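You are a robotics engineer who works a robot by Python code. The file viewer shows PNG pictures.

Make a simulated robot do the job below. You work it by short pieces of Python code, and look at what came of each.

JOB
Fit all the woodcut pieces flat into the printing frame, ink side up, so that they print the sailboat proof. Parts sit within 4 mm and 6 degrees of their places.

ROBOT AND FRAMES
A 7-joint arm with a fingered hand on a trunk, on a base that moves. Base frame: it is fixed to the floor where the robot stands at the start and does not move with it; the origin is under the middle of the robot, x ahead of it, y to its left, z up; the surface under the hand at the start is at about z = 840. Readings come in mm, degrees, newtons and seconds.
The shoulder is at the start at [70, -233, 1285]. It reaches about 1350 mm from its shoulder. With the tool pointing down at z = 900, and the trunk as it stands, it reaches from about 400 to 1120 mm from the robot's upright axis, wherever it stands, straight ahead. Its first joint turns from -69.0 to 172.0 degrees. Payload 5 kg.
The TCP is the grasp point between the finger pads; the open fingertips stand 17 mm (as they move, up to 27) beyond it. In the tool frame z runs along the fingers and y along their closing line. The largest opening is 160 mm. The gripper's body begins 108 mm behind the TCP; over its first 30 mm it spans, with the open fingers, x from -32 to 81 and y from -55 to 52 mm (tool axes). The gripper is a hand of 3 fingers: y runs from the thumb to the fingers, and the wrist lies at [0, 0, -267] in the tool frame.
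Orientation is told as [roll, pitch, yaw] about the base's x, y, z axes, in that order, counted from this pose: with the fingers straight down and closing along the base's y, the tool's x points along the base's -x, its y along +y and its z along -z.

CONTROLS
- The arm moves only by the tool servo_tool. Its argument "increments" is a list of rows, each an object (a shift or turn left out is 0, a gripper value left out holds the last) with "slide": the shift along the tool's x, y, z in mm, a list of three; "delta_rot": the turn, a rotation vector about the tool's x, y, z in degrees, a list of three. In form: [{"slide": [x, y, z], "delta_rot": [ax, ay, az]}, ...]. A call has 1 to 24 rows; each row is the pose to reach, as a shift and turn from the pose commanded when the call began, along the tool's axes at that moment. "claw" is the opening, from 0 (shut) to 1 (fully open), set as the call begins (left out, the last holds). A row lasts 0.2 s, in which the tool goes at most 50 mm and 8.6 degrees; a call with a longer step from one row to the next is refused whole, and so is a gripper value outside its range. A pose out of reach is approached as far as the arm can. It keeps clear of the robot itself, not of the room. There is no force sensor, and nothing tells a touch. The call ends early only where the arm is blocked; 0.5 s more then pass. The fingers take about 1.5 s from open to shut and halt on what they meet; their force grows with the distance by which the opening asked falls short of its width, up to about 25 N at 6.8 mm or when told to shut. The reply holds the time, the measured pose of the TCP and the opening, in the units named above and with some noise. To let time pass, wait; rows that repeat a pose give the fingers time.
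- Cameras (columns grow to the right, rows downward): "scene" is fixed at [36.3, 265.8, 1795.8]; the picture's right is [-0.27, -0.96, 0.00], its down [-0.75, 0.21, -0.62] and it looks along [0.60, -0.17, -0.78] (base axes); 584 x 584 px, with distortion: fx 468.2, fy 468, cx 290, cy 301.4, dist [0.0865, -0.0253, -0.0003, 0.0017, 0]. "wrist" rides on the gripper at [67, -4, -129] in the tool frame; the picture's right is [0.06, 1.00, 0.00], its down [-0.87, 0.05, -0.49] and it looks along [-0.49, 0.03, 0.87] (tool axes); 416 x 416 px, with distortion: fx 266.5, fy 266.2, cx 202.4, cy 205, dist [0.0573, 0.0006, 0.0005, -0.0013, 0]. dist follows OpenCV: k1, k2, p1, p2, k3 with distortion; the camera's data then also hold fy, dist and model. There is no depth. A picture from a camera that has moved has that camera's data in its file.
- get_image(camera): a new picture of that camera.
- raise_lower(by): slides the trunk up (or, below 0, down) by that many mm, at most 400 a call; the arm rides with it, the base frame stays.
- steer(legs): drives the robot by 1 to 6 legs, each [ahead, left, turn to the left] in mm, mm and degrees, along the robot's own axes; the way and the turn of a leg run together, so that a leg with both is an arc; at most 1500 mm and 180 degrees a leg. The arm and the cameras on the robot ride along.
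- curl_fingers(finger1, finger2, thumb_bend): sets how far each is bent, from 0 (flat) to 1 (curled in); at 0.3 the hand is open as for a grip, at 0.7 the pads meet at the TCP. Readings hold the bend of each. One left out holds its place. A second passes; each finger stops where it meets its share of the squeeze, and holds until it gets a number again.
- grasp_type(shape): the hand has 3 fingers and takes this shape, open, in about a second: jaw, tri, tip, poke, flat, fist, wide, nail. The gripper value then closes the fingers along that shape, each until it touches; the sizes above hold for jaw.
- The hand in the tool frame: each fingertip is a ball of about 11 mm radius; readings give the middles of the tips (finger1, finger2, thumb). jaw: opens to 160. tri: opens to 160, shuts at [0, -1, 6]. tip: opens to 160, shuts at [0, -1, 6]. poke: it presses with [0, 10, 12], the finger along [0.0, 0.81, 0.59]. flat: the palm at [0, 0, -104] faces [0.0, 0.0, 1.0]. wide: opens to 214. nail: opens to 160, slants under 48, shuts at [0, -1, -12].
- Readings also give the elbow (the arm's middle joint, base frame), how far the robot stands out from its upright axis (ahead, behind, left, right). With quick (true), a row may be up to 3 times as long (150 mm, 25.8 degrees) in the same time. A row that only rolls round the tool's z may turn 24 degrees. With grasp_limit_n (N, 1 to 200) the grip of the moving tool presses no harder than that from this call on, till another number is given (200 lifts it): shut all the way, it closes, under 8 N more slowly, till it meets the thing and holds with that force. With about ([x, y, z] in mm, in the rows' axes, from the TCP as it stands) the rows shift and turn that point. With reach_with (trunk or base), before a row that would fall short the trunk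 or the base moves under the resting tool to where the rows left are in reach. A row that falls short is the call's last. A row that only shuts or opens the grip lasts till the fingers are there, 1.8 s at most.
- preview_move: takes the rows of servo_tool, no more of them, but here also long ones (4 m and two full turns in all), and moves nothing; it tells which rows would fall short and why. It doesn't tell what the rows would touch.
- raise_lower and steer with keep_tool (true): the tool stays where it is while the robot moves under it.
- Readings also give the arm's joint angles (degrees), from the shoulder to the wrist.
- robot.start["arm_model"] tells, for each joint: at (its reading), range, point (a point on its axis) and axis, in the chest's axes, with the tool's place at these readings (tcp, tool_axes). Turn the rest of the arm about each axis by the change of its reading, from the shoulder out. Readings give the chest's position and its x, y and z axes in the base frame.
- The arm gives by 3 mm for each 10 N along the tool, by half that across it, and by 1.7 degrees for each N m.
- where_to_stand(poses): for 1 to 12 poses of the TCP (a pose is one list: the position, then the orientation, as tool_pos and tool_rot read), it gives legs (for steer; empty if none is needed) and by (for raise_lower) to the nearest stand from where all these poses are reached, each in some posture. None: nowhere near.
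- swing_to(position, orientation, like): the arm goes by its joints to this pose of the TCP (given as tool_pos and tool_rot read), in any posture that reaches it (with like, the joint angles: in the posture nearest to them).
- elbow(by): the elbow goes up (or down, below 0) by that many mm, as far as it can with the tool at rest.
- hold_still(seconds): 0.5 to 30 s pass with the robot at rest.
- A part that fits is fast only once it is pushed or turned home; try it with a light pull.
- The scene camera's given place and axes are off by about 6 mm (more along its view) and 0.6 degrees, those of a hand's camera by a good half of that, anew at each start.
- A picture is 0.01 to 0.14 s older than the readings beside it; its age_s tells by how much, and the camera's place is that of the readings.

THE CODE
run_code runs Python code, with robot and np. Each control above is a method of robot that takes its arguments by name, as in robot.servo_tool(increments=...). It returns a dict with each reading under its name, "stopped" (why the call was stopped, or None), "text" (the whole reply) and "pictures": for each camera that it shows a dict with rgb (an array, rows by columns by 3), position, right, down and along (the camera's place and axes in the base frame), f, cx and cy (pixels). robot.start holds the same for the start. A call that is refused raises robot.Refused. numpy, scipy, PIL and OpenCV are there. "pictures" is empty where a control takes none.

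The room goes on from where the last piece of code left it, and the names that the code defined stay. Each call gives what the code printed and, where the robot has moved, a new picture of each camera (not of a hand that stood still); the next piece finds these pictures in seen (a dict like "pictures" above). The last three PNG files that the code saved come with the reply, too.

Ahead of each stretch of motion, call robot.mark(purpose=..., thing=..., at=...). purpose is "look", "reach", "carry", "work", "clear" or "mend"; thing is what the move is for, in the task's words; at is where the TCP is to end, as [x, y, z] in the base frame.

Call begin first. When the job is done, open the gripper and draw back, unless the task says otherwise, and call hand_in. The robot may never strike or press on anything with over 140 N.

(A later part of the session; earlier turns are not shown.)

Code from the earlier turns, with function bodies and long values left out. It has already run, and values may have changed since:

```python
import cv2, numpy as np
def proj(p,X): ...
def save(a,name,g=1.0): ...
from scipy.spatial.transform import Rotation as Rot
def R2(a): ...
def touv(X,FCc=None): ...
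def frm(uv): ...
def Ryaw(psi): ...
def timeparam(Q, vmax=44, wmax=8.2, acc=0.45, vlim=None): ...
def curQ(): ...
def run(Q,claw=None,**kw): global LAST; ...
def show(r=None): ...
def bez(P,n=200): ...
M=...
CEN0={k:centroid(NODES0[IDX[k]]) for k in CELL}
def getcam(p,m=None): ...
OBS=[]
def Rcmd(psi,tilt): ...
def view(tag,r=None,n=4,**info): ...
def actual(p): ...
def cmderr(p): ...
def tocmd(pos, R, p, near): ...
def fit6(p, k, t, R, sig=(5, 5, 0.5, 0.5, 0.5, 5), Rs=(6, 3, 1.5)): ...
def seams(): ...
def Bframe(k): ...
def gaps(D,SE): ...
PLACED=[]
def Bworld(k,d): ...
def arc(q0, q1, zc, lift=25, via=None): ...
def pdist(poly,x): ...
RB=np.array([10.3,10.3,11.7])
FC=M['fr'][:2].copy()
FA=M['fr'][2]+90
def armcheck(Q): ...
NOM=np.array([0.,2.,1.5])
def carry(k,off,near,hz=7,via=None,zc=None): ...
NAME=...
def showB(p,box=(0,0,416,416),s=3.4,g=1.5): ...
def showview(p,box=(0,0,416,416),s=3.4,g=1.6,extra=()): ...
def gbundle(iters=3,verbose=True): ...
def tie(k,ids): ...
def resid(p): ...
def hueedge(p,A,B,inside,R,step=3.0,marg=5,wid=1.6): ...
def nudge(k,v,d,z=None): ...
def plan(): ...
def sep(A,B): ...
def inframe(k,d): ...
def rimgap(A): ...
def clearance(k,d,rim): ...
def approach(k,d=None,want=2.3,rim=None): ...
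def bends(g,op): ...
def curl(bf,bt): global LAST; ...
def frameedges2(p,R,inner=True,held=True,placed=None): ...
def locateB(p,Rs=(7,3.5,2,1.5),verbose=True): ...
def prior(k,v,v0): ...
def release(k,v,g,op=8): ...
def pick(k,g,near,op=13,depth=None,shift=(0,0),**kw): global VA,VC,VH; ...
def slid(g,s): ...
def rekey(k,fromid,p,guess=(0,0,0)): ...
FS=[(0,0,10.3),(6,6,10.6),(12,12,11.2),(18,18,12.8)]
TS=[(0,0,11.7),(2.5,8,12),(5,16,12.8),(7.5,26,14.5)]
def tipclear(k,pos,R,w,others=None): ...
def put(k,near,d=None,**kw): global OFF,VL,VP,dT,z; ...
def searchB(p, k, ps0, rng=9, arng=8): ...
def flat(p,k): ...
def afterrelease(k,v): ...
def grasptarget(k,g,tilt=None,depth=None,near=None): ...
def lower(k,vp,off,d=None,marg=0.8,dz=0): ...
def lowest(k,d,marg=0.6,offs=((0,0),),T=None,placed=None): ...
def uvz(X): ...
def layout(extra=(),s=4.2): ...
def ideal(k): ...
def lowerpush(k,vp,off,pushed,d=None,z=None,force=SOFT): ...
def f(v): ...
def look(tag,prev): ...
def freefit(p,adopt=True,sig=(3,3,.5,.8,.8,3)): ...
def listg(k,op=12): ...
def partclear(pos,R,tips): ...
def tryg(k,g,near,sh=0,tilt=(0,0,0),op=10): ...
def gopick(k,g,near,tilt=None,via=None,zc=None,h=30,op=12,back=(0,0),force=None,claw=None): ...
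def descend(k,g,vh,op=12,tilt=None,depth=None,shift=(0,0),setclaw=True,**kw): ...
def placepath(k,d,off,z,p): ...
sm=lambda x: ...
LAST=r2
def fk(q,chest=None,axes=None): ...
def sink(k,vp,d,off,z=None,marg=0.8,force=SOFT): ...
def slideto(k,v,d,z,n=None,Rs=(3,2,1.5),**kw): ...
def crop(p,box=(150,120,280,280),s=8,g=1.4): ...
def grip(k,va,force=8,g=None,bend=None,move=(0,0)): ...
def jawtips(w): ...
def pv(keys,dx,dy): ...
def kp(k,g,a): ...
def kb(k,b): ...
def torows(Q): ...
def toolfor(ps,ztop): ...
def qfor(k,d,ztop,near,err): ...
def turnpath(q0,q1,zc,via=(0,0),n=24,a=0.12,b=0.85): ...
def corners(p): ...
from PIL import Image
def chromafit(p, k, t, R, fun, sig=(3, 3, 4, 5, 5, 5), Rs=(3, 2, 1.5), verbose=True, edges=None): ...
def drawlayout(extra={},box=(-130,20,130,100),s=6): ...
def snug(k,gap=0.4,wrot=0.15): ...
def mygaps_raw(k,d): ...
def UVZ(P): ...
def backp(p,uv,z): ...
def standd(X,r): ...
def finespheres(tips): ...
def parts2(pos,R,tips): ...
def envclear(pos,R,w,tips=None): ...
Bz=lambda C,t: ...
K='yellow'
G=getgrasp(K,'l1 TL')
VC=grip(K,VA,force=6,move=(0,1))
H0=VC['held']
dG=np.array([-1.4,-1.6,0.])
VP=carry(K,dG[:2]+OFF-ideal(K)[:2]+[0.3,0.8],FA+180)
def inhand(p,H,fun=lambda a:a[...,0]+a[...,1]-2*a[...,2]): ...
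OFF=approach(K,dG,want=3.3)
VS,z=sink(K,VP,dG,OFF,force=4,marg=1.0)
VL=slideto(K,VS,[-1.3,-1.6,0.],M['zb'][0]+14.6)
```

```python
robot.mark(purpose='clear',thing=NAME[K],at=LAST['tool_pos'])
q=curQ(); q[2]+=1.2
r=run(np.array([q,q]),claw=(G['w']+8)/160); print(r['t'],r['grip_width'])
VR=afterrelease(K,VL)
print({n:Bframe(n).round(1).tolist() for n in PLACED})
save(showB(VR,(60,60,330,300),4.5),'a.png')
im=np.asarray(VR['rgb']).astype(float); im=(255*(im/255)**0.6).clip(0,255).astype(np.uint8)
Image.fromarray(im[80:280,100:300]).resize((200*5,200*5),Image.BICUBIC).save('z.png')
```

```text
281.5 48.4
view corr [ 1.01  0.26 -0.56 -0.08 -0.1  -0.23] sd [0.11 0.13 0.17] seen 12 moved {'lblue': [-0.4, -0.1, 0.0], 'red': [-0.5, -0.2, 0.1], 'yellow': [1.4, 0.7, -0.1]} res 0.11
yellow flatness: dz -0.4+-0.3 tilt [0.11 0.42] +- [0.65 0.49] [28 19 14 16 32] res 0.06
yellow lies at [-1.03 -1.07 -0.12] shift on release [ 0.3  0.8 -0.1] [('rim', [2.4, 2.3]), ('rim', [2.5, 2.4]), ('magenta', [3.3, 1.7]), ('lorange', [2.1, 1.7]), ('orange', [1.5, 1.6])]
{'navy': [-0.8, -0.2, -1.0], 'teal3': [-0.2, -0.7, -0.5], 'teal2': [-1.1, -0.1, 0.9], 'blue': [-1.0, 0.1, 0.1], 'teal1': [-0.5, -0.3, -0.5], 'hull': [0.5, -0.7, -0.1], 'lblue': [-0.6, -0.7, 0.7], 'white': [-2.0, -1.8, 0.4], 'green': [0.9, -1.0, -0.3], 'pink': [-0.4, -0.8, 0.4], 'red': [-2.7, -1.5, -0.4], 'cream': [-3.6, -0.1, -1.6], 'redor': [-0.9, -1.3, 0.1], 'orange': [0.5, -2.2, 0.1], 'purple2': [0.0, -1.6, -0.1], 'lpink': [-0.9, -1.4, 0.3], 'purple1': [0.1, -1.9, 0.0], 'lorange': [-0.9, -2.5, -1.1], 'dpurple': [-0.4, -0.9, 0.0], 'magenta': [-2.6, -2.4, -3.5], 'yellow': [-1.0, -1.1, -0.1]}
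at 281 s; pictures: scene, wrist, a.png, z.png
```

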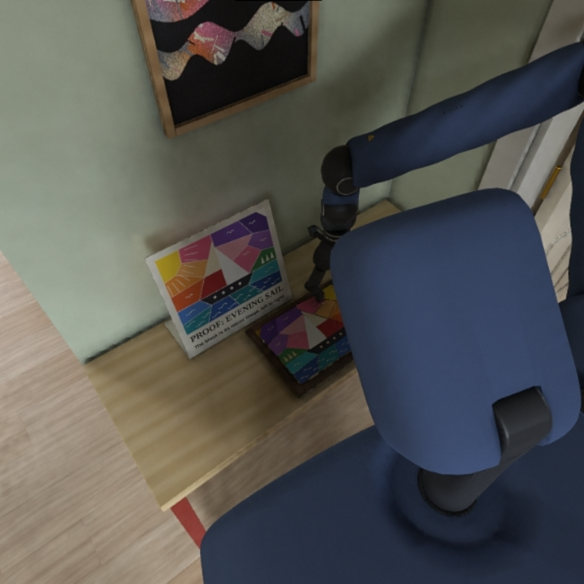

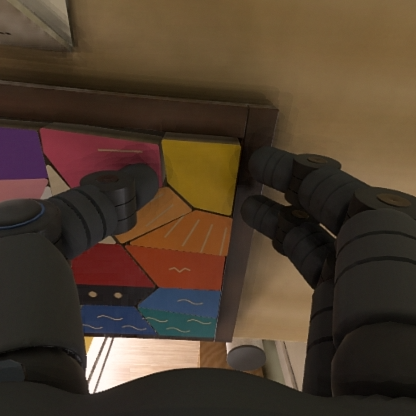

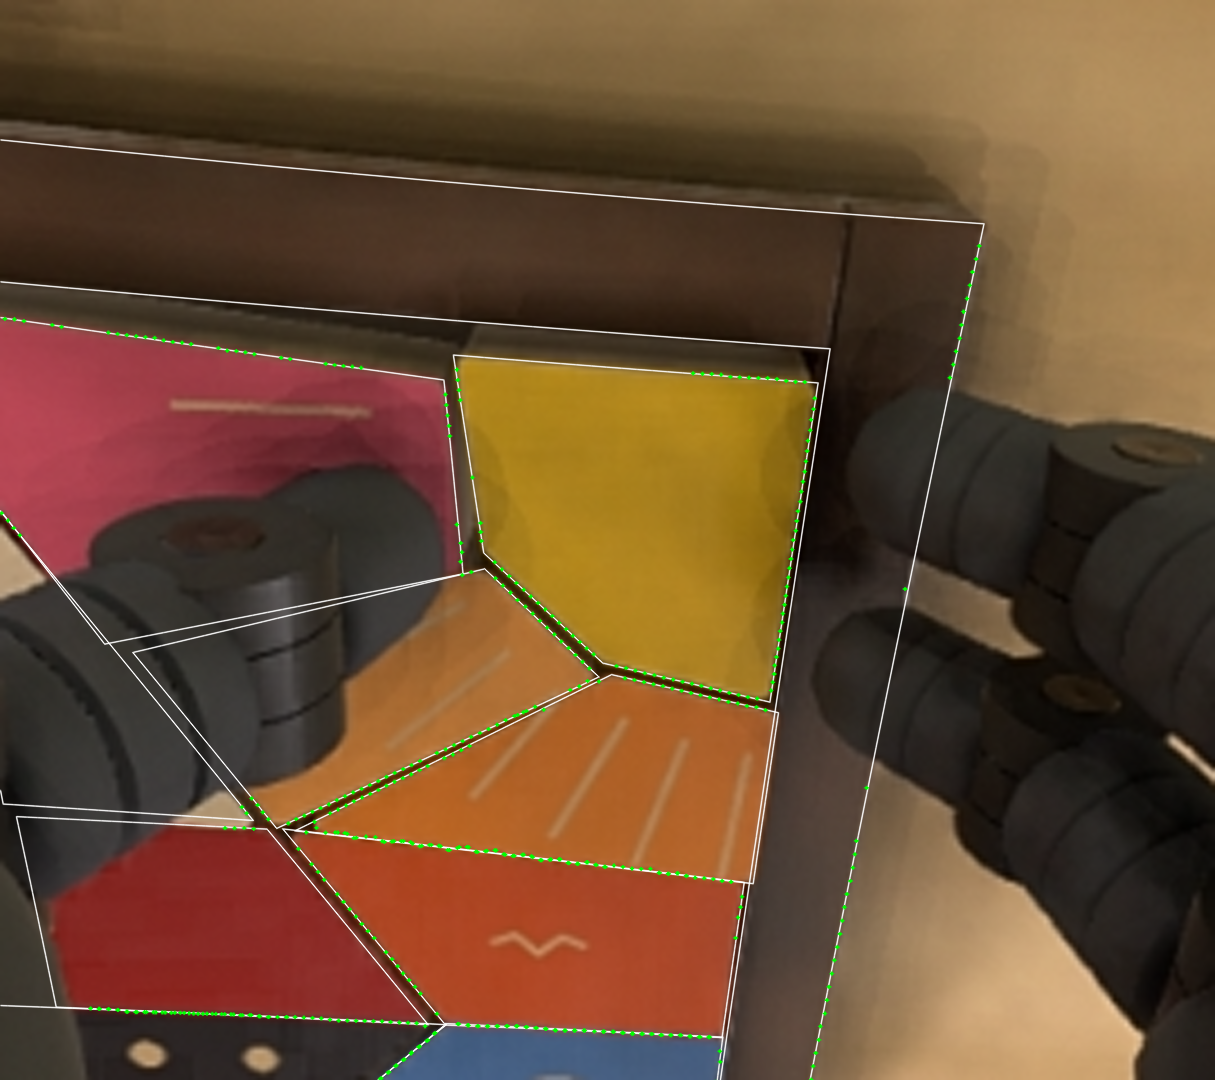

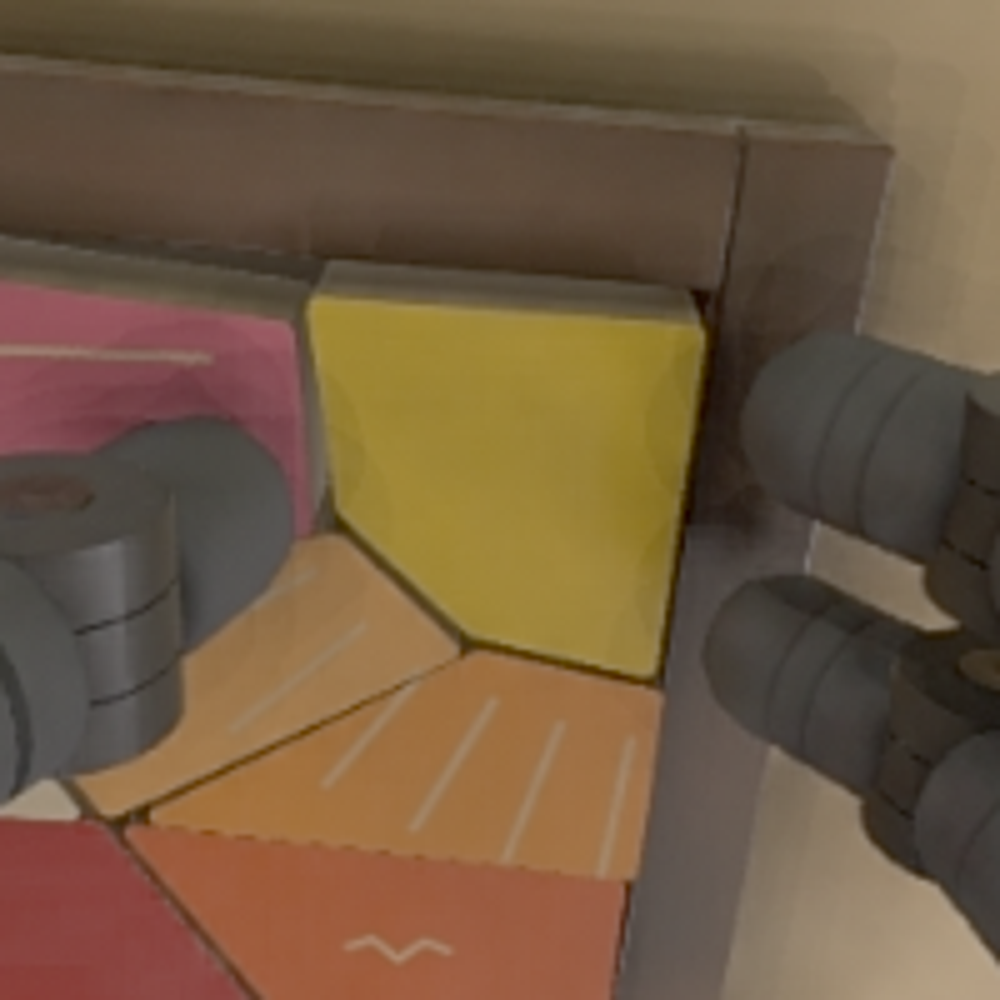

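```python
print(FS,TS,RB,{k:(CEN0[k]+Bframe(k)[:2]).round(1).tolist() for k in ['white','cream','red','magenta','lorange']})
WD=8.0; tpD=jawtips(WD)
psi=FA+180; Rd=Ryaw(psi); cD=np.array([2.0,10.0])
posD=np.r_[frm(cD),M['zb'][0]+17.0]   # TCP where the tip balls would just touch the tops
print(touv(posD+tpD@Rd.T).round(1))
for t_ in touv(posD+tpD@Rd.T):
    print([(n,round(min(pdist(inframe(m,Bframe(m)),t_) for m in PLACED if m!=n),1)) for n in PLACED if pdist(inframe(n,Bframe(n)),t_)<=0])
q0=curQ(); q1=tocmd(posD+[0,0,12],Rd,VR,psi)
Q=timeparam(arc(q0,q1,q0[2]+26),vmax=30)
print(len(Q),min(envclear(q[:3]+NOM,Rcmd(q[3],q[4:]),48) for q in Q),armcheck(Q),[(touv(q[:3]).round(0).tolist(),round(q[2])) for q in Q])
tx=robot.preview_move(increments=torows(Q))['text']; assert tx.startswith('every row'),tx
robot.mark(purpose='reach',thing='the sail pieces, to ease them to the middle of their places',at=posD.tolist())
r=run(Q,claw=(WD+1)/160,grasp_limit_n=10); show()
VE=view('hover ease'); locateB(VE,(4,2.5,1.5)); print(cmderr(VE))
print({n:Bframe(n).round(1).tolist() for n in PLACED})
save(showB(VE,(0,0,416,380),3.0),'a.png')
```

```text
[(0, 0, 10.3), (6, 6, 10.6), (12, 12, 11.2), (18, 18, 12.8)] [(0, 0, 11.7), (2.5, 8, 12), (5, 16, 12.8), (7.5, 26, 14.5)] [10.3 10.3 11.7] {'white': [-14.7, -1.8], 'cream': [14.7, 32.1], 'red': [28.7, -12.3], 'magenta': [37.3, 67.2], 'lorange': [57.2, 35.4]}
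[[ 16.  25.]
 [ 16.  -5.]
 [-14.  10.]]
[('cream', np.float64(13.5))]
[('red', np.float64(13.1))]
[('white', np.float64(9.5))]
6 (58.7, 'stand') ((110, 'casing'), array([ 112.,   27., -122.,  126.,  -61.,    3., -108.])) [([97.0, 69.0], 896), ([79.0, 58.0], 908), ([54.0, 42.0], 908), ([28.0, 27.0], 908), ([6.0, 13.0], 903), ([4.0, 11.0], 891)]
t 283.1 pos [650.9, 48.8, 894.7] err [-0.75  0.79  3.78] [-0.23 -0.08 -0.2 ] w 7.4 tips [[15.1, 14.4, 5.8], [-15.2, 14.6, 5.9], [0.8, -16.3, 6.1]] 
  q [111.8, 26.7, -121.9, 125.9, -61.5, 3.1, -107.7] elbow uv [ 338.11 -161.7 ] 1460.3 chest [65.2, 127.3, 1285.4]
view corr [ 0.76 -0.85  0.07  0.14  0.09 -0.09] sd [0.08 0.1  0.09] seen 18 moved {'navy': [0.1, -0.4, 0.1], 'teal2': [-0.3, -0.5, -0.5], 'blue': [-0.3, -0.6, -0.1], 'teal1': [-0.1, -0.6, 0.1], 'hull': [-0.4, -0.2, 0.3], 'white': [-0.3, 0.4, -0.5], 'green': [0.3, 0.5, -0.2], 'red': [0.1, -0.6, -0.3], 'cream': [-0.9, -0.0, -0.2]} res 0.13
(array([-0.91,  1.48,  3.44]), array([-0.31,  0.04, -0.41]))
{'navy': [-0.4, -0.3, -0.9], 'teal3': [-0.2, -0.7, -0.5], 'teal2': [-0.8, -0.5, 0.5], 'blue': [-0.5, -0.4, 0.0], 'teal1': [0.0, -0.5, -0.4], 'hull': [0.5, -1.1, 0.1], 'lblue': [-0.6, -0.7, 0.7], 'white': [-2.5, -1.9, -0.1], 'green': [0.5, -0.6, -0.5], 'pink': [-0.4, -0.7, 0.2], 'red': [-2.1, -1.7, -0.8], 'cream': [-3.9, -0.9, -1.8], 'redor': [-0.9, -1.3, 0.1], 'orange': [0.6, -2.2, 0.4], 'purple2': [-0.0, -1.3, -0.4], 'lpink': [-1.0, -1.3, 0.3], 'purple1': [-0.1, -2.1, 0.2], 'lorange': [-0.8, -2.5, -1.0], 'dpurple': [-0.7, -0.8, 0.3], 'magenta': [-2.7, -2.3, -3.4], 'yellow': [-0.9, -1.0, -0.1]}
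at 283 s; pictures: scene, wrist, a.png
```

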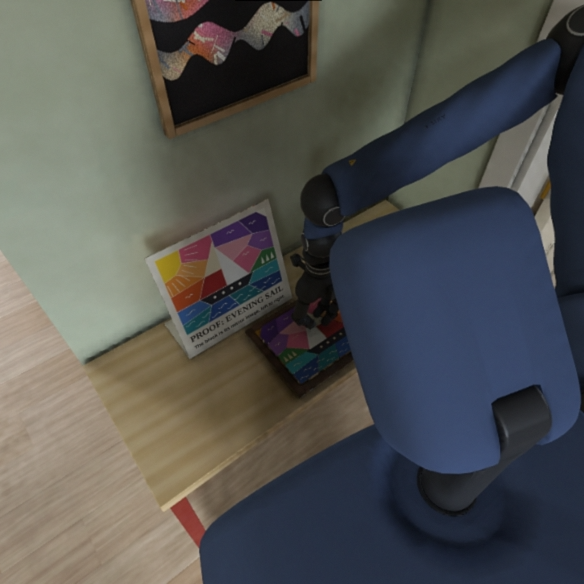

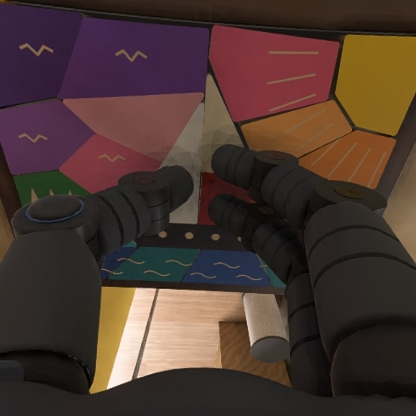

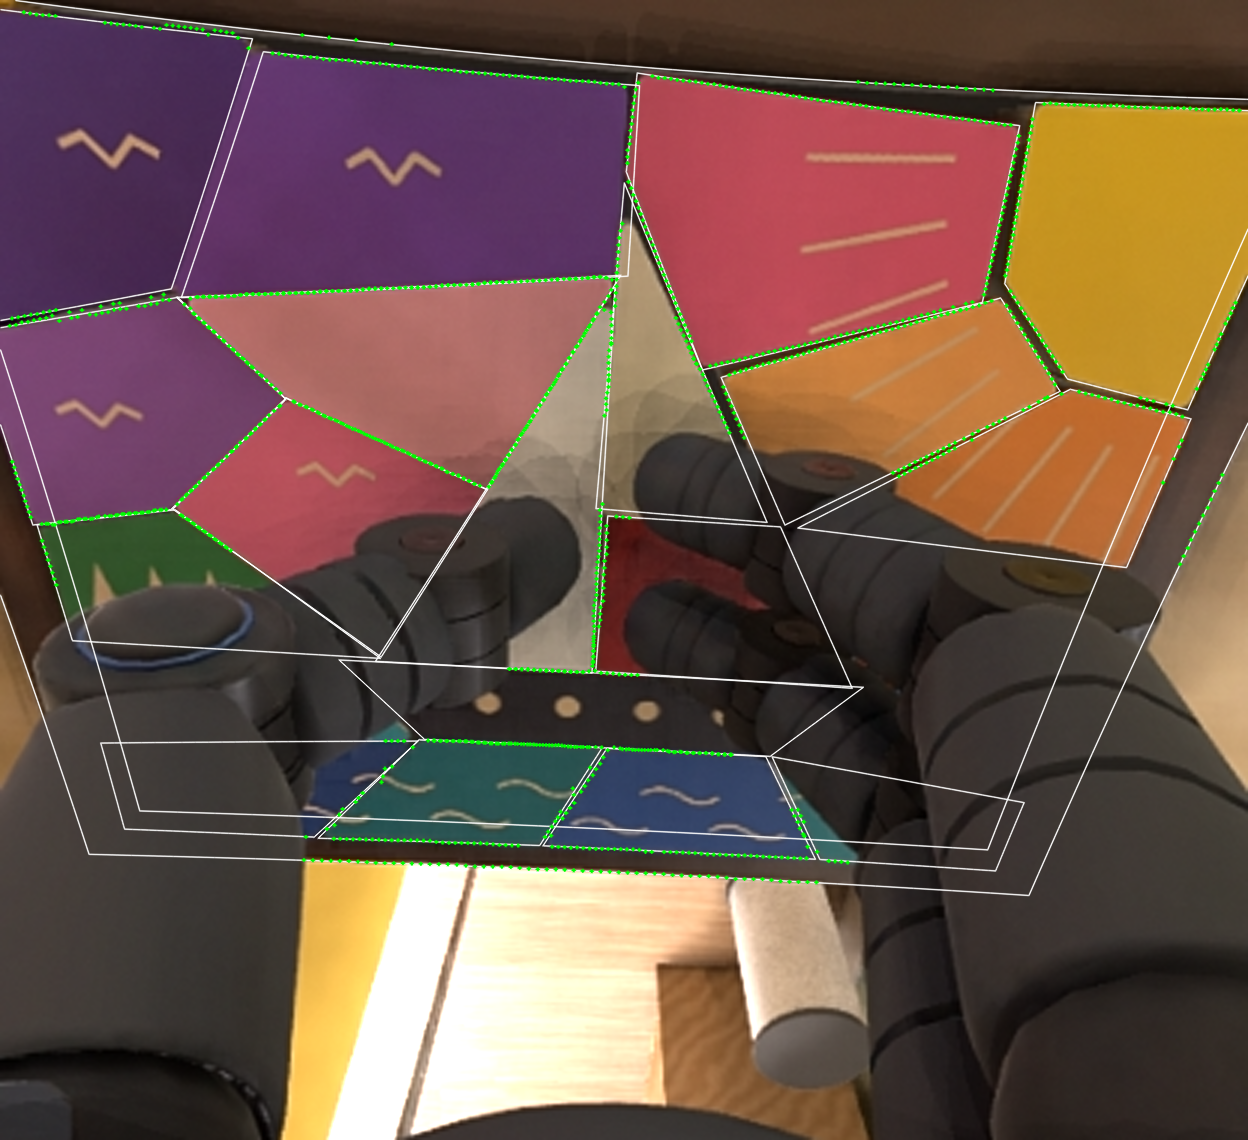

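```python
M['B_purple1']=Bworld('purple1',np.array([-2.0,-2.1,0.2])); M['B_dpurple']=Bworld('dpurple',np.array([-0.7,-0.4,0.3]))
keep=[o for o in OBS]
locateB(VE,(2.5,1.5))
print({n:Bframe(n).round(1).tolist() for n in PLACED})
save(showB(VE,(0,0,416,240),3.4),'a.png')
```

```text
view corr [ 0.75 -0.76  0.09  0.1   0.11 -0.08] sd [0.08 0.1  0.08] seen 18 moved {'teal1': [-0.2, -0.4, 0.0], 'cream': [-0.9, -0.5, 0.6], 'dpurple': [-0.0, -0.4, 0.4]} res 0.12
{'navy': [-0.2, -0.3, -0.9], 'teal3': [-0.2, -0.7, -0.5], 'teal2': [-0.7, -0.6, 0.4], 'blue': [-0.3, -0.5, -0.1], 'teal1': [0.3, -0.8, -0.4], 'hull': [0.5, -1.1, 0.2], 'lblue': [-0.6, -0.7, 0.7], 'white': [-2.6, -1.9, -0.1], 'green': [0.5, -0.5, -0.5], 'pink': [-0.5, -0.7, 0.2], 'red': [-2.1, -1.7, -0.9], 'cream': [-3.7, -2.0, -1.2], 'redor': [-0.9, -1.3, 0.1], 'orange': [0.6, -2.1, 0.5], 'purple2': [-0.1, -1.3, -0.4], 'lpink': [-1.1, -1.3, 0.4], 'purple1': [-2.2, -2.2, 0.4], 'lorange': [-0.9, -2.5, -1.0], 'dpurple': [-0.3, -0.6, 0.7], 'magenta': [-2.8, -2.3, -3.4], 'yellow': [-1.0, -0.9, -0.0]}
at 283 s; pictures: a.png
```

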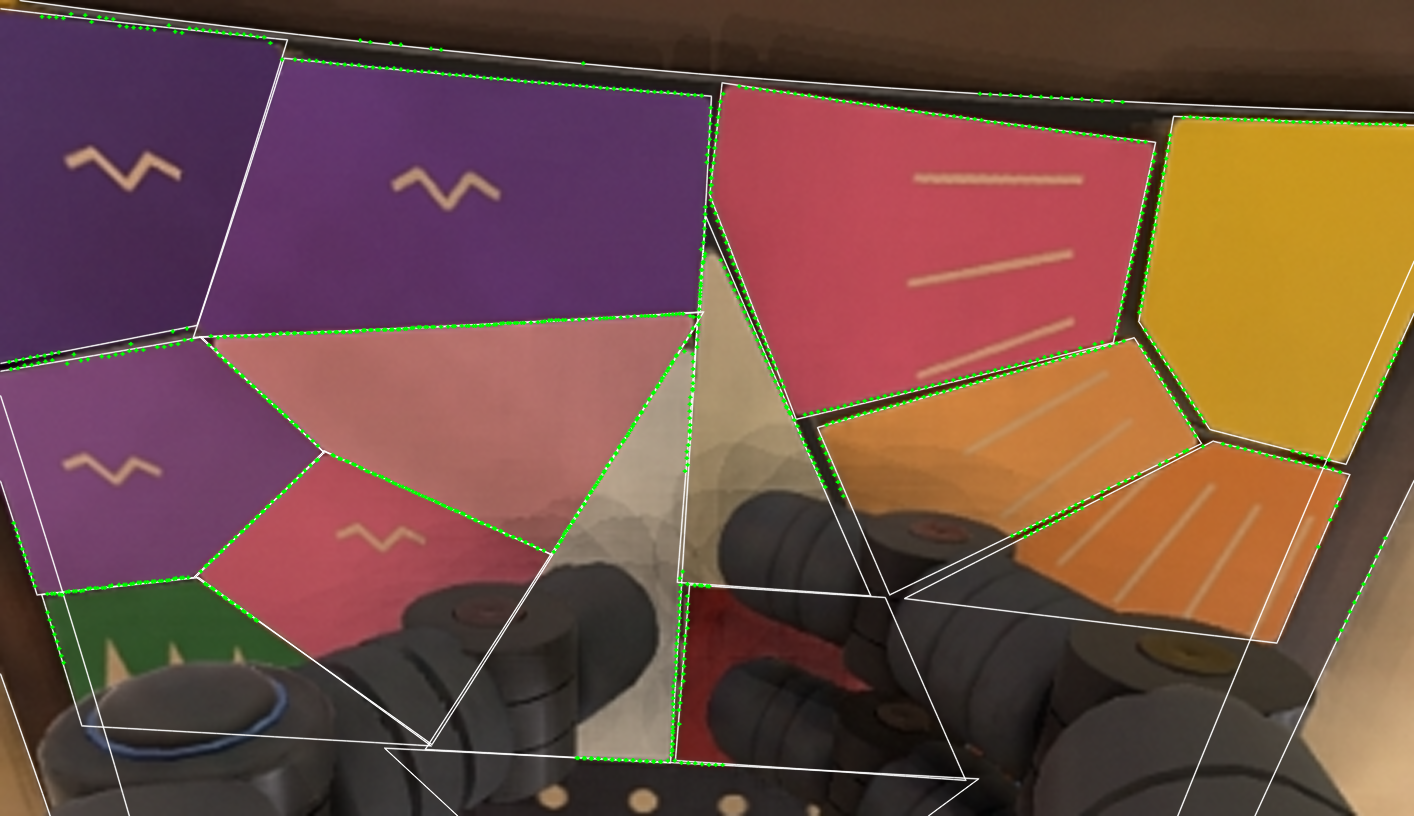

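```python
Rd=Rcmd(FA+180,(2,0,0)); pD=np.r_[frm(cD),M['zb'][0]+15.0]
e=cmderr(VE)[0]; qa=tocmd(pD,Rd,VE,FA+180); qa[:3]+=(e-[-1.3,1.6,2.5])*[.5,.5,.75]
q0=curQ(); dxy=frm([3.0,2.0])-FC; qb=qa.copy(); qb[:2]+=dxy
A=timeparam(bez([q0,np.r_[qa[:2],q0[2]-4,qa[3:]],qa]),vmax=6,acc=.6)
Q=np.r_[A,[qa+(qb-qa)*f for f in (0.0,0.35,0.75,1.0)]]; print(Q.round(1))
robot.mark(purpose='work',thing='the sail pieces, eased to the middle of their places',at=(pD+np.r_[dxy,0]).tolist())
r=run(Q); show()
Bold={k:Bframe(k) for k in PLACED}
for k,dd in dict(white=(2,1.3,0),cream=(2,1.3,0),red=(2,1.3,0),magenta=(1.3,0.8,1)).items(): M['B_'+k]=Bworld(k,Bold[k]+dd)
VD=look('eased',VE); locateB(VD,(4,2.5,1.5)); locateB(VD,(2.5,1.5)); print(cmderr(VD),'TCP',touv(actual(VD)[0]),actual(VD)[0][2]-M['zb'][0])
print({n:Bframe(n).round(1).tolist() for n in PLACED})
save(showB(VD,(0,0,416,260),3.4),'a.png')
```

```text
[[651.3  47.7 888.2 202.6   1.2   0.3  -0. ]
 [651.   47.5 883.6 202.5   2.    0.2  -0. ]
 [650.9  47.4 878.9 202.5   2.3   0.2  -0. ]
 [650.9  47.4 876.1 202.5   2.3   0.2  -0. ]
 [650.9  47.4 876.1 202.5   2.3   0.2  -0. ]
 [651.9  46.7 876.1 202.5   2.3   0.2  -0. ]
 [653.1  45.9 876.1 202.5   2.3   0.2  -0. ]
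 [653.9  45.4 876.1 202.5   2.3   0.2  -0. ]]
t 285.2 pos [652.7, 48.3, 882.0] err [-1.15  2.9   5.85] [-0.44  0.03 -0.09] w 8.6 tips [[15.7, 12.3, 6.4], [-14.7, 12.9, 6.4], [0.8, -16.3, 6.1]] 
  q [110.3, 28.0, -122.2, 124.7, -60.2, 3.0, -110.0] elbow uv [ 344.8  -161.72] 1440.4 chest [63.7, 127.6, 1285.9]
view corr [ 1.01 -0.84 -0.02  0.02  0.12 -0.15] sd [0.07 0.11 0.09] seen 17 moved {'teal3': [-0.2, -0.3, -0.4], 'white': [-1.6, 1.0, 0.2], 'dpurple': [-0.4, -0.4, 0.9], 'magenta': [-0.9, 0.5, -0.7]} res 0.12
view corr [ 1.03 -0.94  0.    0.05  0.13 -0.13] sd [0.07 0.11 0.09] seen 19 moved {'red': [-0.8, -0.3, 0.6], 'cream': [-0.5, 1.0, 0.6]} res 0.11
(array([-0.64,  2.59,  5.88]), array([-0.43,  0.03, -0.04])) TCP [ 4.24 12.82] 18.143293597260822
{'navy': [-0.5, -0.5, -0.9], 'teal3': [0.2, -1.1, -1.0], 'teal2': [-0.3, -0.7, 0.4], 'blue': [0.1, -0.5, 0.2], 'teal1': [0.7, -0.6, -0.5], 'hull': [-0.3, -1.2, 0.2], 'lblue': [-0.6, -0.7, 0.7], 'white': [-2.1, -1.9, 0.1], 'green': [0.6, -0.7, -0.4], 'pink': [-0.3, -0.9, 0.2], 'red': [-0.1, -1.2, -0.3], 'cream': [-2.9, -0.8, -0.6], 'redor': [-0.9, -1.3, 0.1], 'orange': [1.0, -2.1, 0.6], 'purple2': [0.1, -1.6, -0.4], 'lpink': [-0.9, -1.4, 0.4], 'purple1': [-1.8, -2.2, 0.4], 'lorange': [-0.4, -2.4, -1.3], 'dpurple': [-0.0, -1.2, 1.8], 'magenta': [-2.4, -2.3, -3.4], 'yellow': [-0.6, -0.9, 0.0]}
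at 285 s; pictures: scene, wrist, a.png
```

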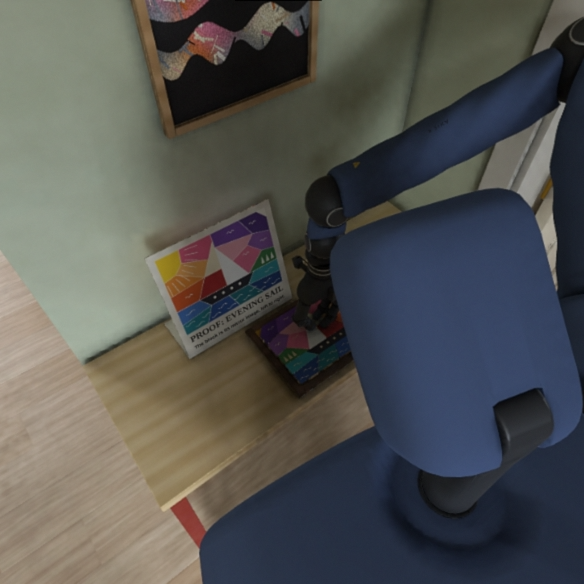

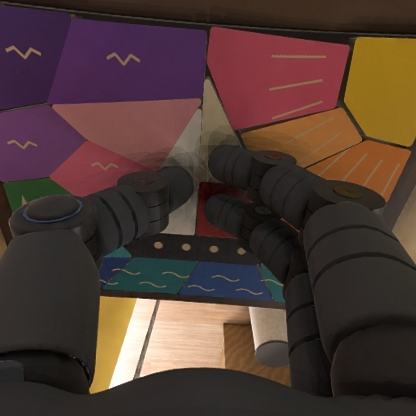

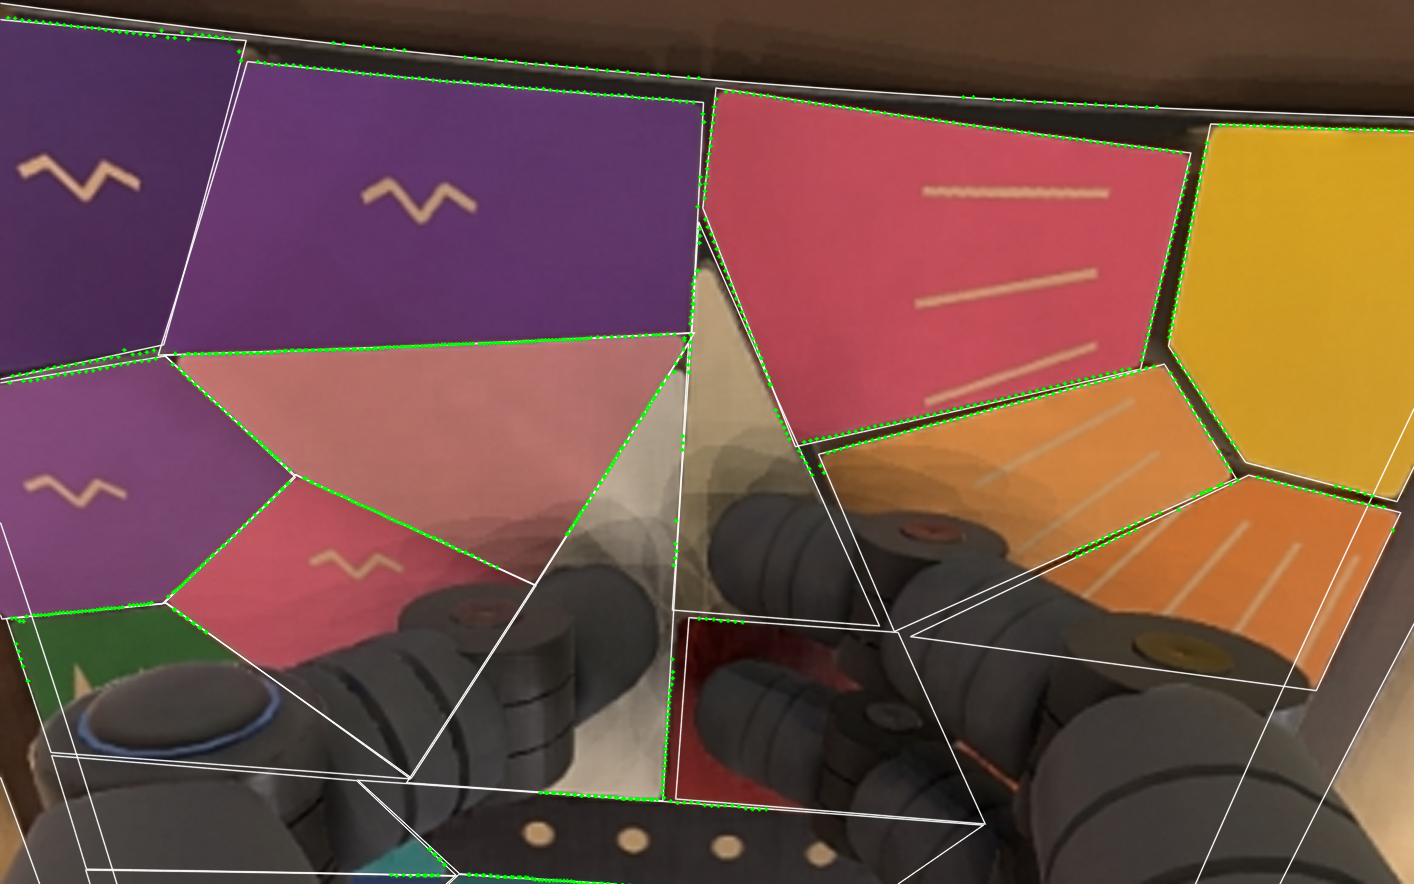

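```python
for k in ('red','cream'): M['B_'+k]=Bworld(k,Bold[k]+[0.4,0,0])
qa=curQ(); qb=qa.copy(); qb[:2]+=frm([2.8,1.6])-FC; qb[2]+=0.8
Q=np.array([qa+(qb-qa)*f for f in (0.35,0.75,1.0)])
r=run(Q); show()
Bold2={k:Bframe(k) for k in PLACED}
VD2=look('eased 2',VD); locateB(VD2,(4,2.5,1.5)); locateB(VD2,(2.5,1.5)); print(cmderr(VD2),'TCP',touv(actual(VD2)[0]),actual(VD2)[0][2]-M['zb'][0])
print({n:Bframe(n).round(1).tolist() for n in PLACED})
save(showB(VD2,(0,0,416,260),3.4),'a.png')
def rectify(p,box=(-60,-40,110,100),s=5,z=None,gam=0.6):
    u,v=np.meshgrid(np.arange(box[0],box[2],1/s),np.arange(box[3],box[1],-1/s)); xy=np.c_[u.ravel(),v.ravel()]@R2(M['fr'][2]).T+M['fr'][:2]
    uv=proj(getcam(p),np.c_[xy,np.full(len(xy),M['zb'][0] if z is None else z)]).reshape(u.shape+(2,)).astype(np.float32)
    im=cv2.remap(np.asarray(p['rgb'],np.float32),uv[...,0],uv[...,1],cv2.INTER_CUBIC); return (255*(im.clip(0,255)/255)**gam).astype(np.uint8)
save(np.concatenate([rectify(p,(-40,-35,70,95),4.5) for p in (VE,VD,VD2)],1),'b.png')
```

```text
t 286.2 pos [655.6, 45.6, 882.3] err [-0.79  2.19  5.35] [-0.13  0.05 -0.29] w 8.8 tips [[15.2, 15.2, 6.1], [-14.9, 15.1, 6.4], [-0.1, -17.1, 5.3]] 
  q [110.3, 28.5, -122.2, 124.5, -60.1, 3.2, -110.3] elbow uv [ 348.61 -168.02] 1444.0 chest [63.9, 127.7, 1285.8]
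view corr [ 0.46 -0.37 -0.27  0.12  0.11  0.  ] sd [0.07 0.1  0.09] seen 18 moved {'red': [-0.3, 0.4, -0.3], 'dpurple': [-0.1, -0.0, -0.4]} res 0.12
view corr [ 0.44 -0.33 -0.26  0.11  0.11  0.  ] sd [0.07 0.1  0.09] seen 18 moved {'red': [-0.2, 0.1, -0.4]} res 0.12
(array([-0.37,  2.4 ,  5.61]), array([-0.22,  0.06, -0.35])) TCP [ 7.32 14.59] 18.675824877554078
{'navy': [-0.1, -0.3, -1.1], 'teal3': [0.2, -1.1, -1.0], 'teal2': [-0.3, -0.7, 0.5], 'blue': [0.0, -0.6, 0.4], 'teal1': [0.6, -0.7, -0.1], 'hull': [-0.5, -1.3, 0.2], 'lblue': [-0.6, -0.7, 0.7], 'white': [-2.1, -2.0, 0.2], 'green': [0.4, -0.6, 0.1], 'pink': [-0.4, -0.9, 0.2], 'red': [-2.3, -1.9, -1.5], 'cream': [-3.2, -2.1, -1.1], 'redor': [-0.9, -1.3, 0.1], 'orange': [0.8, -2.2, 0.7], 'purple2': [-0.0, -1.6, -0.4], 'lpink': [-0.9, -1.5, 0.5], 'purple1': [-1.9, -2.3, 0.5], 'lorange': [-0.5, -2.5, -1.3], 'dpurple': [-0.1, -1.3, 1.3], 'magenta': [-2.4, -2.3, -3.5], 'yellow': [-0.6, -0.9, 0.0]}
at 286 s; pictures: scene, wrist, a.png, b.png
```

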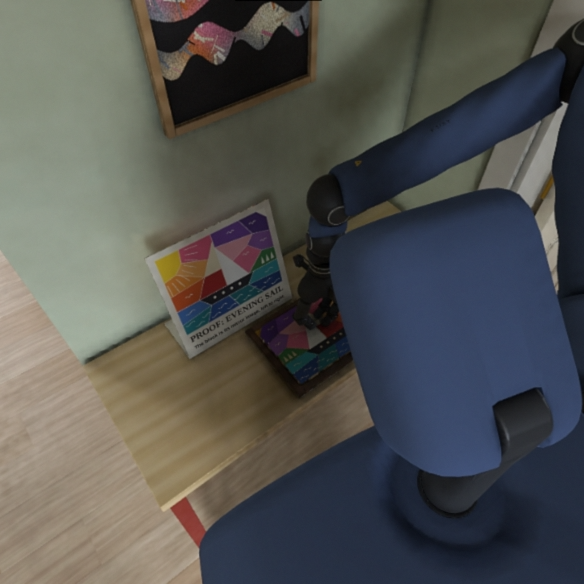

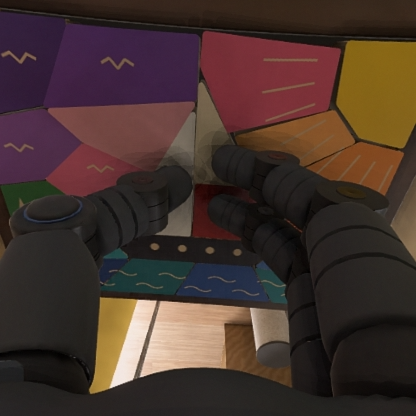

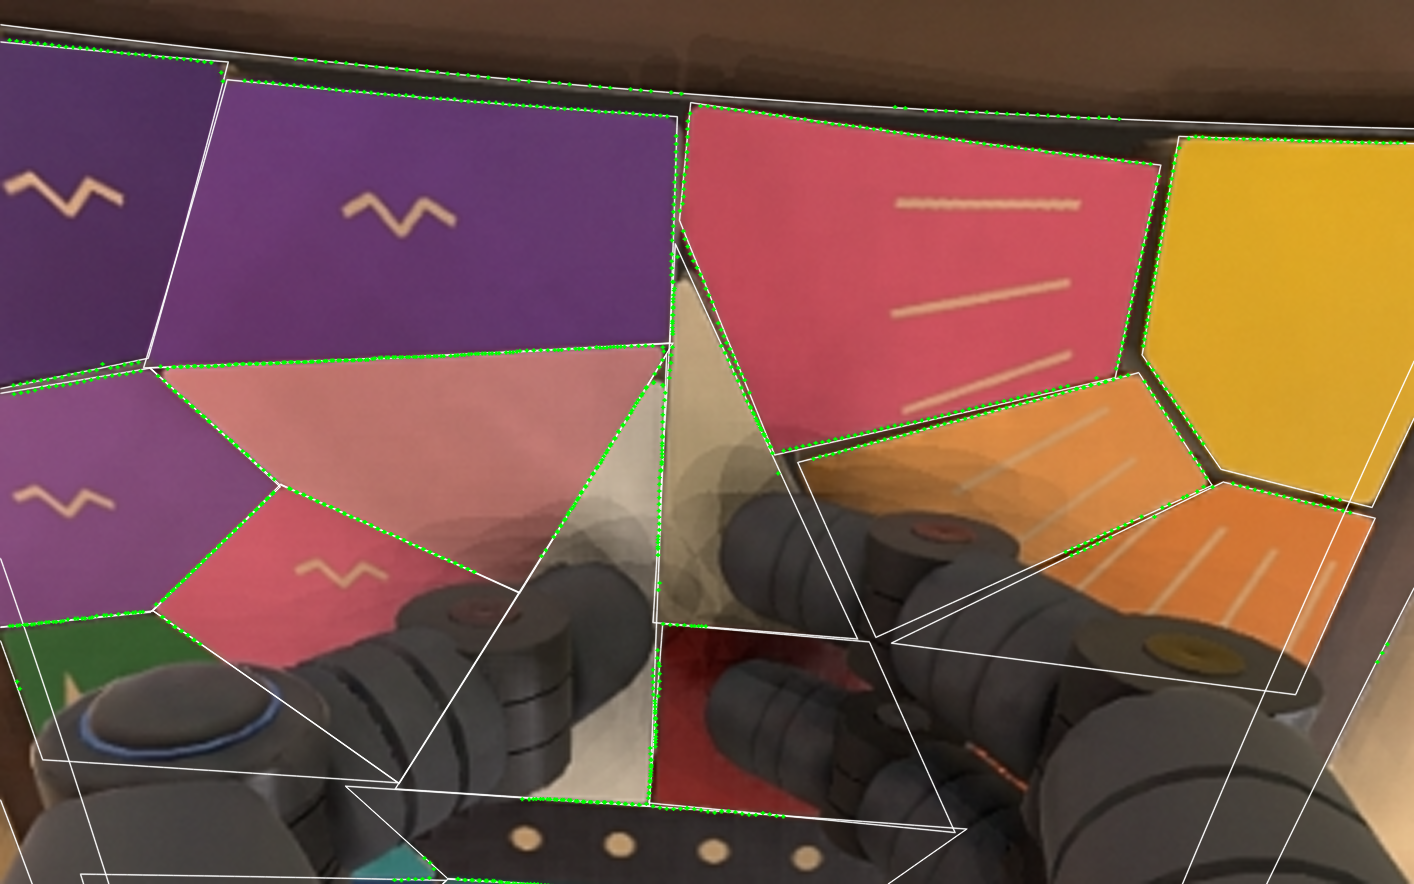

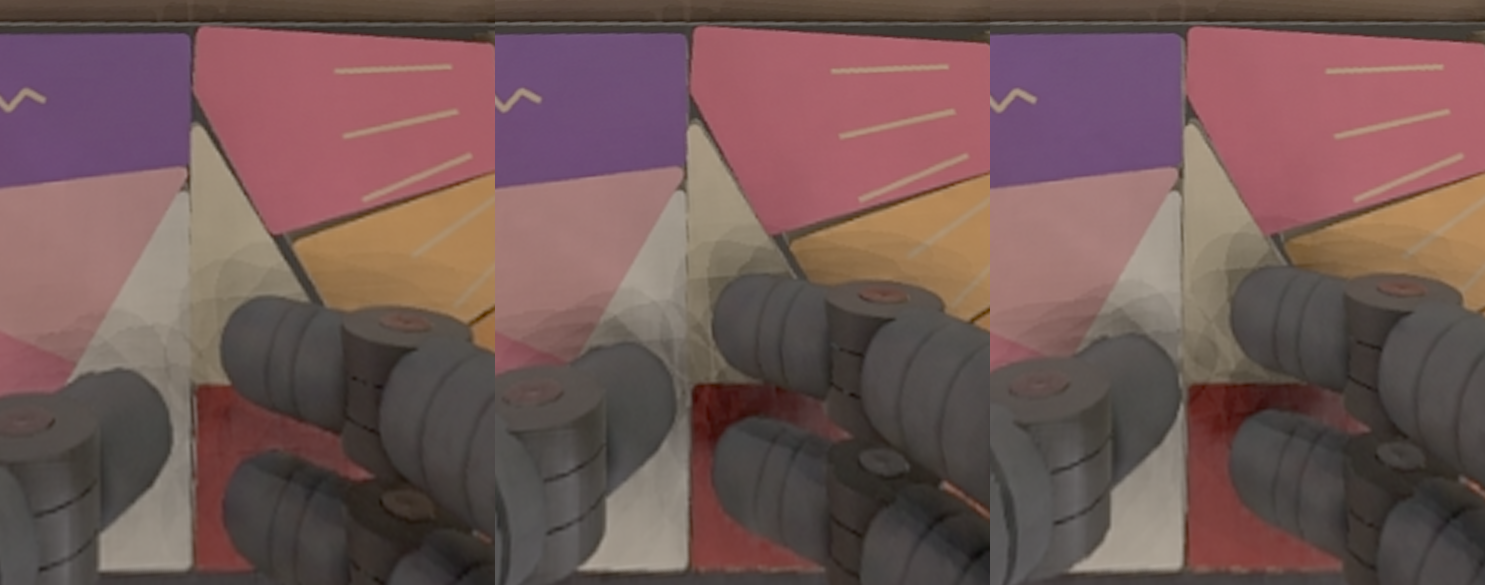

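```python
from scipy.optimize import minimize
NOW={k:Bframe(k) for k in PLACED}; NOW['cream']=np.array([-3.3,-2.1,-0.6]); NOW['red']=np.array([-2.2,-1.8,-0.7]); NOW['dpurple']=np.array([-0.3,-0.8,0.6])
SE=seams(); KS=list(PLACED)
def gv(x): return np.concatenate(gaps({k:NOW[k]+x[3*i:3*i+3] for i,k in enumerate(KS)},SE))
g0=gv(np.zeros(63)); J=np.array([(gv(np.eye(63)[j]*0.01)-g0)/0.01 for j in range(63)]).T
isrim=np.concatenate([[s[1] is None]*len(g) for s,g in zip(SE,gaps(NOW,SE))]); room=np.maximum(g0-0.45*isrim,0)
Wt=np.tile([1,1,0.12],21)
def pushsim(cons):
    C=[J]; b=[-room]
    for k,pt,n,amt in cons:
        i=KS.index(k); r_=np.array(pt)-CEN0[k]; row=np.zeros(63); row[3*i:3*i+2]=n; row[3*i+2]=np.radians(1)*(r_[0]*n[1]-r_[1]*n[0]); C.append(row[None]); b.append([amt])
    C=np.concatenate(C); b=np.concatenate(b)
    res=minimize(lambda x:(Wt*x*x).sum(),np.zeros(63),jac=lambda x:2*Wt*x,constraints=dict(type='ineq',fun=lambda x:C@x-b,jac=lambda x:C),method='SLSQP',options=dict(maxiter=300))
    out={k:(NOW[k]+res.x[3*i:3*i+3]) for i,k in enumerate(KS)}
    return res.success,{k:(v.round(1).tolist(),round(float(np.hypot(*v[:2])),1)) for k,v in out.items() if np.abs(v-NOW[k]).max()>0.15 or np.hypot(*v[:2])>2.5}
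print({k:inframe(k,NOW[k]).round(0).tolist() for k in ('purple2','green','dpurple')})
for v in (12,22,32):
    for amt in (1.8,2.6): print(v,amt,pushsim([('purple2',(-119.6,v),(1,0),amt)]))
print('both',pushsim([('purple2',(-119.6,22),(1,0),2),('dpurple',(-119.6,52),(1,0),2)]))
print('green',pushsim([('green',(-119.6,-12),(1,0),1.8)]))
print('near',pushsim([('teal2',(-15,-89),(0,1),1.5),('blue',(15,-89),(0,1),1.5)]))
```

```text
{'purple2': [[-80.0, 48.0], [-120.0, 38.0], [-120.0, -1.0], [-90.0, 5.0], [-63.0, 30.0]], 'green': [[-49.0, -30.0], [-90.0, 5.0], [-119.0, -1.0], [-119.0, -30.0]], 'dpurple': [[-59.0, 89.0], [-100.0, 89.0], [-120.0, 69.0], [-120.0, 39.0], [-81.0, 50.0]]}
12 1.8 (True, {'teal2': ([-0.3, -0.9, 0.3], 0.9), 'hull': ([-0.4, -1.3, 0.5], 1.4), 'white': ([-1.4, -2.2, 0.5], 2.6), 'green': ([0.2, -0.8, 0.8], 0.9), 'pink': ([0.1, -1.4, 0.8], 1.5), 'red': ([-1.9, -1.8, 0.1], 2.6), 'cream': ([-2.8, -2.1, -0.2], 3.5), 'purple2': ([1.6, -1.4, 0.5], 2.1), 'lpink': ([0.0, -0.6, 0.3], 0.6), 'purple1': ([-1.9, -1.6, 0.3], 2.5), 'dpurple': ([-0.4, -0.7, 0.4], 0.8), 'magenta': ([-2.4, -2.3, -3.5], 3.3)})
12 2.6 (True, {'teal2': ([-0.3, -0.9, 0.3], 0.9), 'hull': ([-0.4, -1.2, 0.6], 1.3), 'white': ([-1.0, -2.2, 0.6], 2.4), 'green': ([0.1, -0.9, 0.8], 0.9), 'pink': ([0.3, -1.8, 1.0], 1.8), 'red': ([-1.6, -1.7, 0.6], 2.3), 'cream': ([-2.4, -2.2, -0.1], 3.2), 'purple2': ([2.3, -1.3, 0.6], 2.7), 'lpink': ([0.6, -0.2, 0.3], 0.6), 'purple1': ([-1.8, -1.2, 0.3], 2.2), 'dpurple': ([-0.5, -0.7, 0.3], 0.9), 'magenta': ([-2.3, -2.3, -3.2], 3.2)})
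22 1.8 (True, {'teal2': ([-0.3, -0.9, 0.3], 0.9), 'hull': ([-0.4, -1.4, 0.3], 1.5), 'white': ([-1.4, -2.3, 0.3], 2.7), 'green': ([0.2, -0.8, 0.3], 0.8), 'pink': ([0.1, -1.6, 0.3], 1.6), 'red': ([-2.0, -1.8, -0.0], 2.7), 'cream': ([-2.7, -2.1, -0.4], 3.4), 'purple2': ([1.7, -1.3, -0.0], 2.2), 'lpink': ([0.1, -0.7, 0.1], 0.7), 'purple1': ([-1.9, -1.6, 0.1], 2.5), 'dpurple': ([-0.5, -0.7, 0.4], 0.8), 'magenta': ([-2.4, -2.3, -3.5], 3.3)})
22 2.6 (True, {'teal2': ([-0.3, -0.9, 0.3], 0.9), 'white': ([-1.0, -2.3, 0.3], 2.5), 'green': ([0.1, -0.9, 0.3], 0.9), 'pink': ([0.3, -2.0, 0.3], 2.0), 'red': ([-1.7, -1.8, 0.3], 2.5), 'cream': ([-2.3, -2.2, -0.4], 3.2), 'purple2': ([2.5, -1.0, -0.0], 2.7), 'lpink': ([0.7, -0.2, 0.1], 0.7), 'purple1': ([-1.8, -1.3, 0.1], 2.2), 'dpurple': ([-0.6, -0.6, 0.2], 0.9), 'magenta': ([-2.2, -2.2, -3.1], 3.1)})
32 1.8 (True, {'teal2': ([-0.3, -0.9, 0.3], 0.9), 'blue': ([0.0, -0.7, 0.2], 0.7), 'hull': ([-0.5, -1.5, 0.2], 1.6), 'white': ([-1.4, -2.3, 0.2], 2.7), 'green': ([0.2, -0.8, 0.1], 0.8), 'pink': ([0.1, -1.6, 0.1], 1.6), 'red': ([-2.0, -1.8, -0.2], 2.7), 'cream': ([-2.6, -2.1, -0.6], 3.4), 'purple2': ([1.8, -1.2, -0.2], 2.1), 'lpink': ([0.2, -0.7, -0.0], 0.7), 'purple1': ([-1.8, -1.7, -0.0], 2.5), 'dpurple': ([-0.5, -0.7, 0.4], 0.8), 'magenta': ([-2.3, -2.3, -3.4], 3.3)})
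32 2.6 (True, {'teal2': ([-0.3, -0.9, 0.3], 0.9), 'blue': ([0.0, -0.8, 0.1], 0.8), 'hull': ([-0.5, -1.6, 0.2], 1.6), 'white': ([-1.0, -2.4, 0.2], 2.6), 'green': ([0.1, -0.9, 0.1], 0.9), 'pink': ([0.2, -2.0, 0.1], 2.0), 'red': ([-1.8, -1.8, 0.2], 2.5), 'cream': ([-2.3, -2.2, -0.6], 3.2), 'purple2': ([2.6, -0.9, -0.2], 2.7), 'lpink': ([0.8, -0.3, -0.1], 0.8), 'purple1': ([-1.7, -1.3, -0.1], 2.2), 'dpurple': ([-0.6, -0.6, 0.2], 0.9), 'magenta': ([-2.2, -2.2, -3.0], 3.1)})
both (True, {'teal2': ([-0.3, -0.9, 0.3], 0.9), 'hull': ([-0.4, -1.4, 0.4], 1.4), 'white': ([-1.0, -2.3, 0.4], 2.5), 'green': ([0.3, -1.0, 0.6], 1.1), 'pink': ([0.3, -1.8, 0.7], 1.8), 'red': ([-1.7, -1.9, 0.4], 2.5), 'cream': ([-2.1, -2.1, -1.0], 3.0), 'purple2': ([1.9, -1.6, 0.3], 2.5), 'lpink': ([0.6, -1.0, 0.6], 1.1), 'purple1': ([-0.6, -1.5, 1.0], 1.6), 'dpurple': ([1.4, -0.2, 1.7], 1.4), 'magenta': ([-1.8, -2.2, -3.3], 2.9)})
green (True, {'white': ([-1.9, -2.1, 0.1], 2.9), 'green': ([2.2, -1.4, -0.2], 2.6), 'pink': ([-0.1, -0.5, -0.2], 0.5), 'red': ([-2.2, -1.8, -0.7], 2.8), 'cream': ([-3.1, -2.1, -0.6], 3.8), 'lpink': ([-0.7, -1.2, -0.0], 1.3), 'purple1': ([-1.9, -2.0, -0.0], 2.8), 'magenta': ([-2.4, -2.3, -3.5], 3.3)})
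near (True, {'navy': ([-0.3, -0.2, -0.3], 0.3), 'teal3': ([0.2, -1.0, -0.3], 1.0), 'teal2': ([-0.1, 0.8, 0.2], 0.8), 'blue': ([0.0, 0.7, -0.3], 0.7), 'hull': ([-0.5, 0.1, 0.1], 0.5), 'white': ([-1.8, -0.7, 0.1], 1.9), 'pink': ([-0.8, -0.7, 0.0], 1.0), 'red': ([-2.2, -0.8, -0.4], 2.3), 'cream': ([-2.8, -1.5, -0.4], 3.1), 'purple2': ([-0.3, -1.3, -0.3], 1.4), 'lpink': ([-1.2, -1.4, 0.2], 1.8), 'purple1': ([-1.9, -2.2, 0.2], 2.9), 'magenta': ([-2.2, -2.2, -3.1], 3.1)})
at 286 s; pictures: none, as the robot has not moved
```

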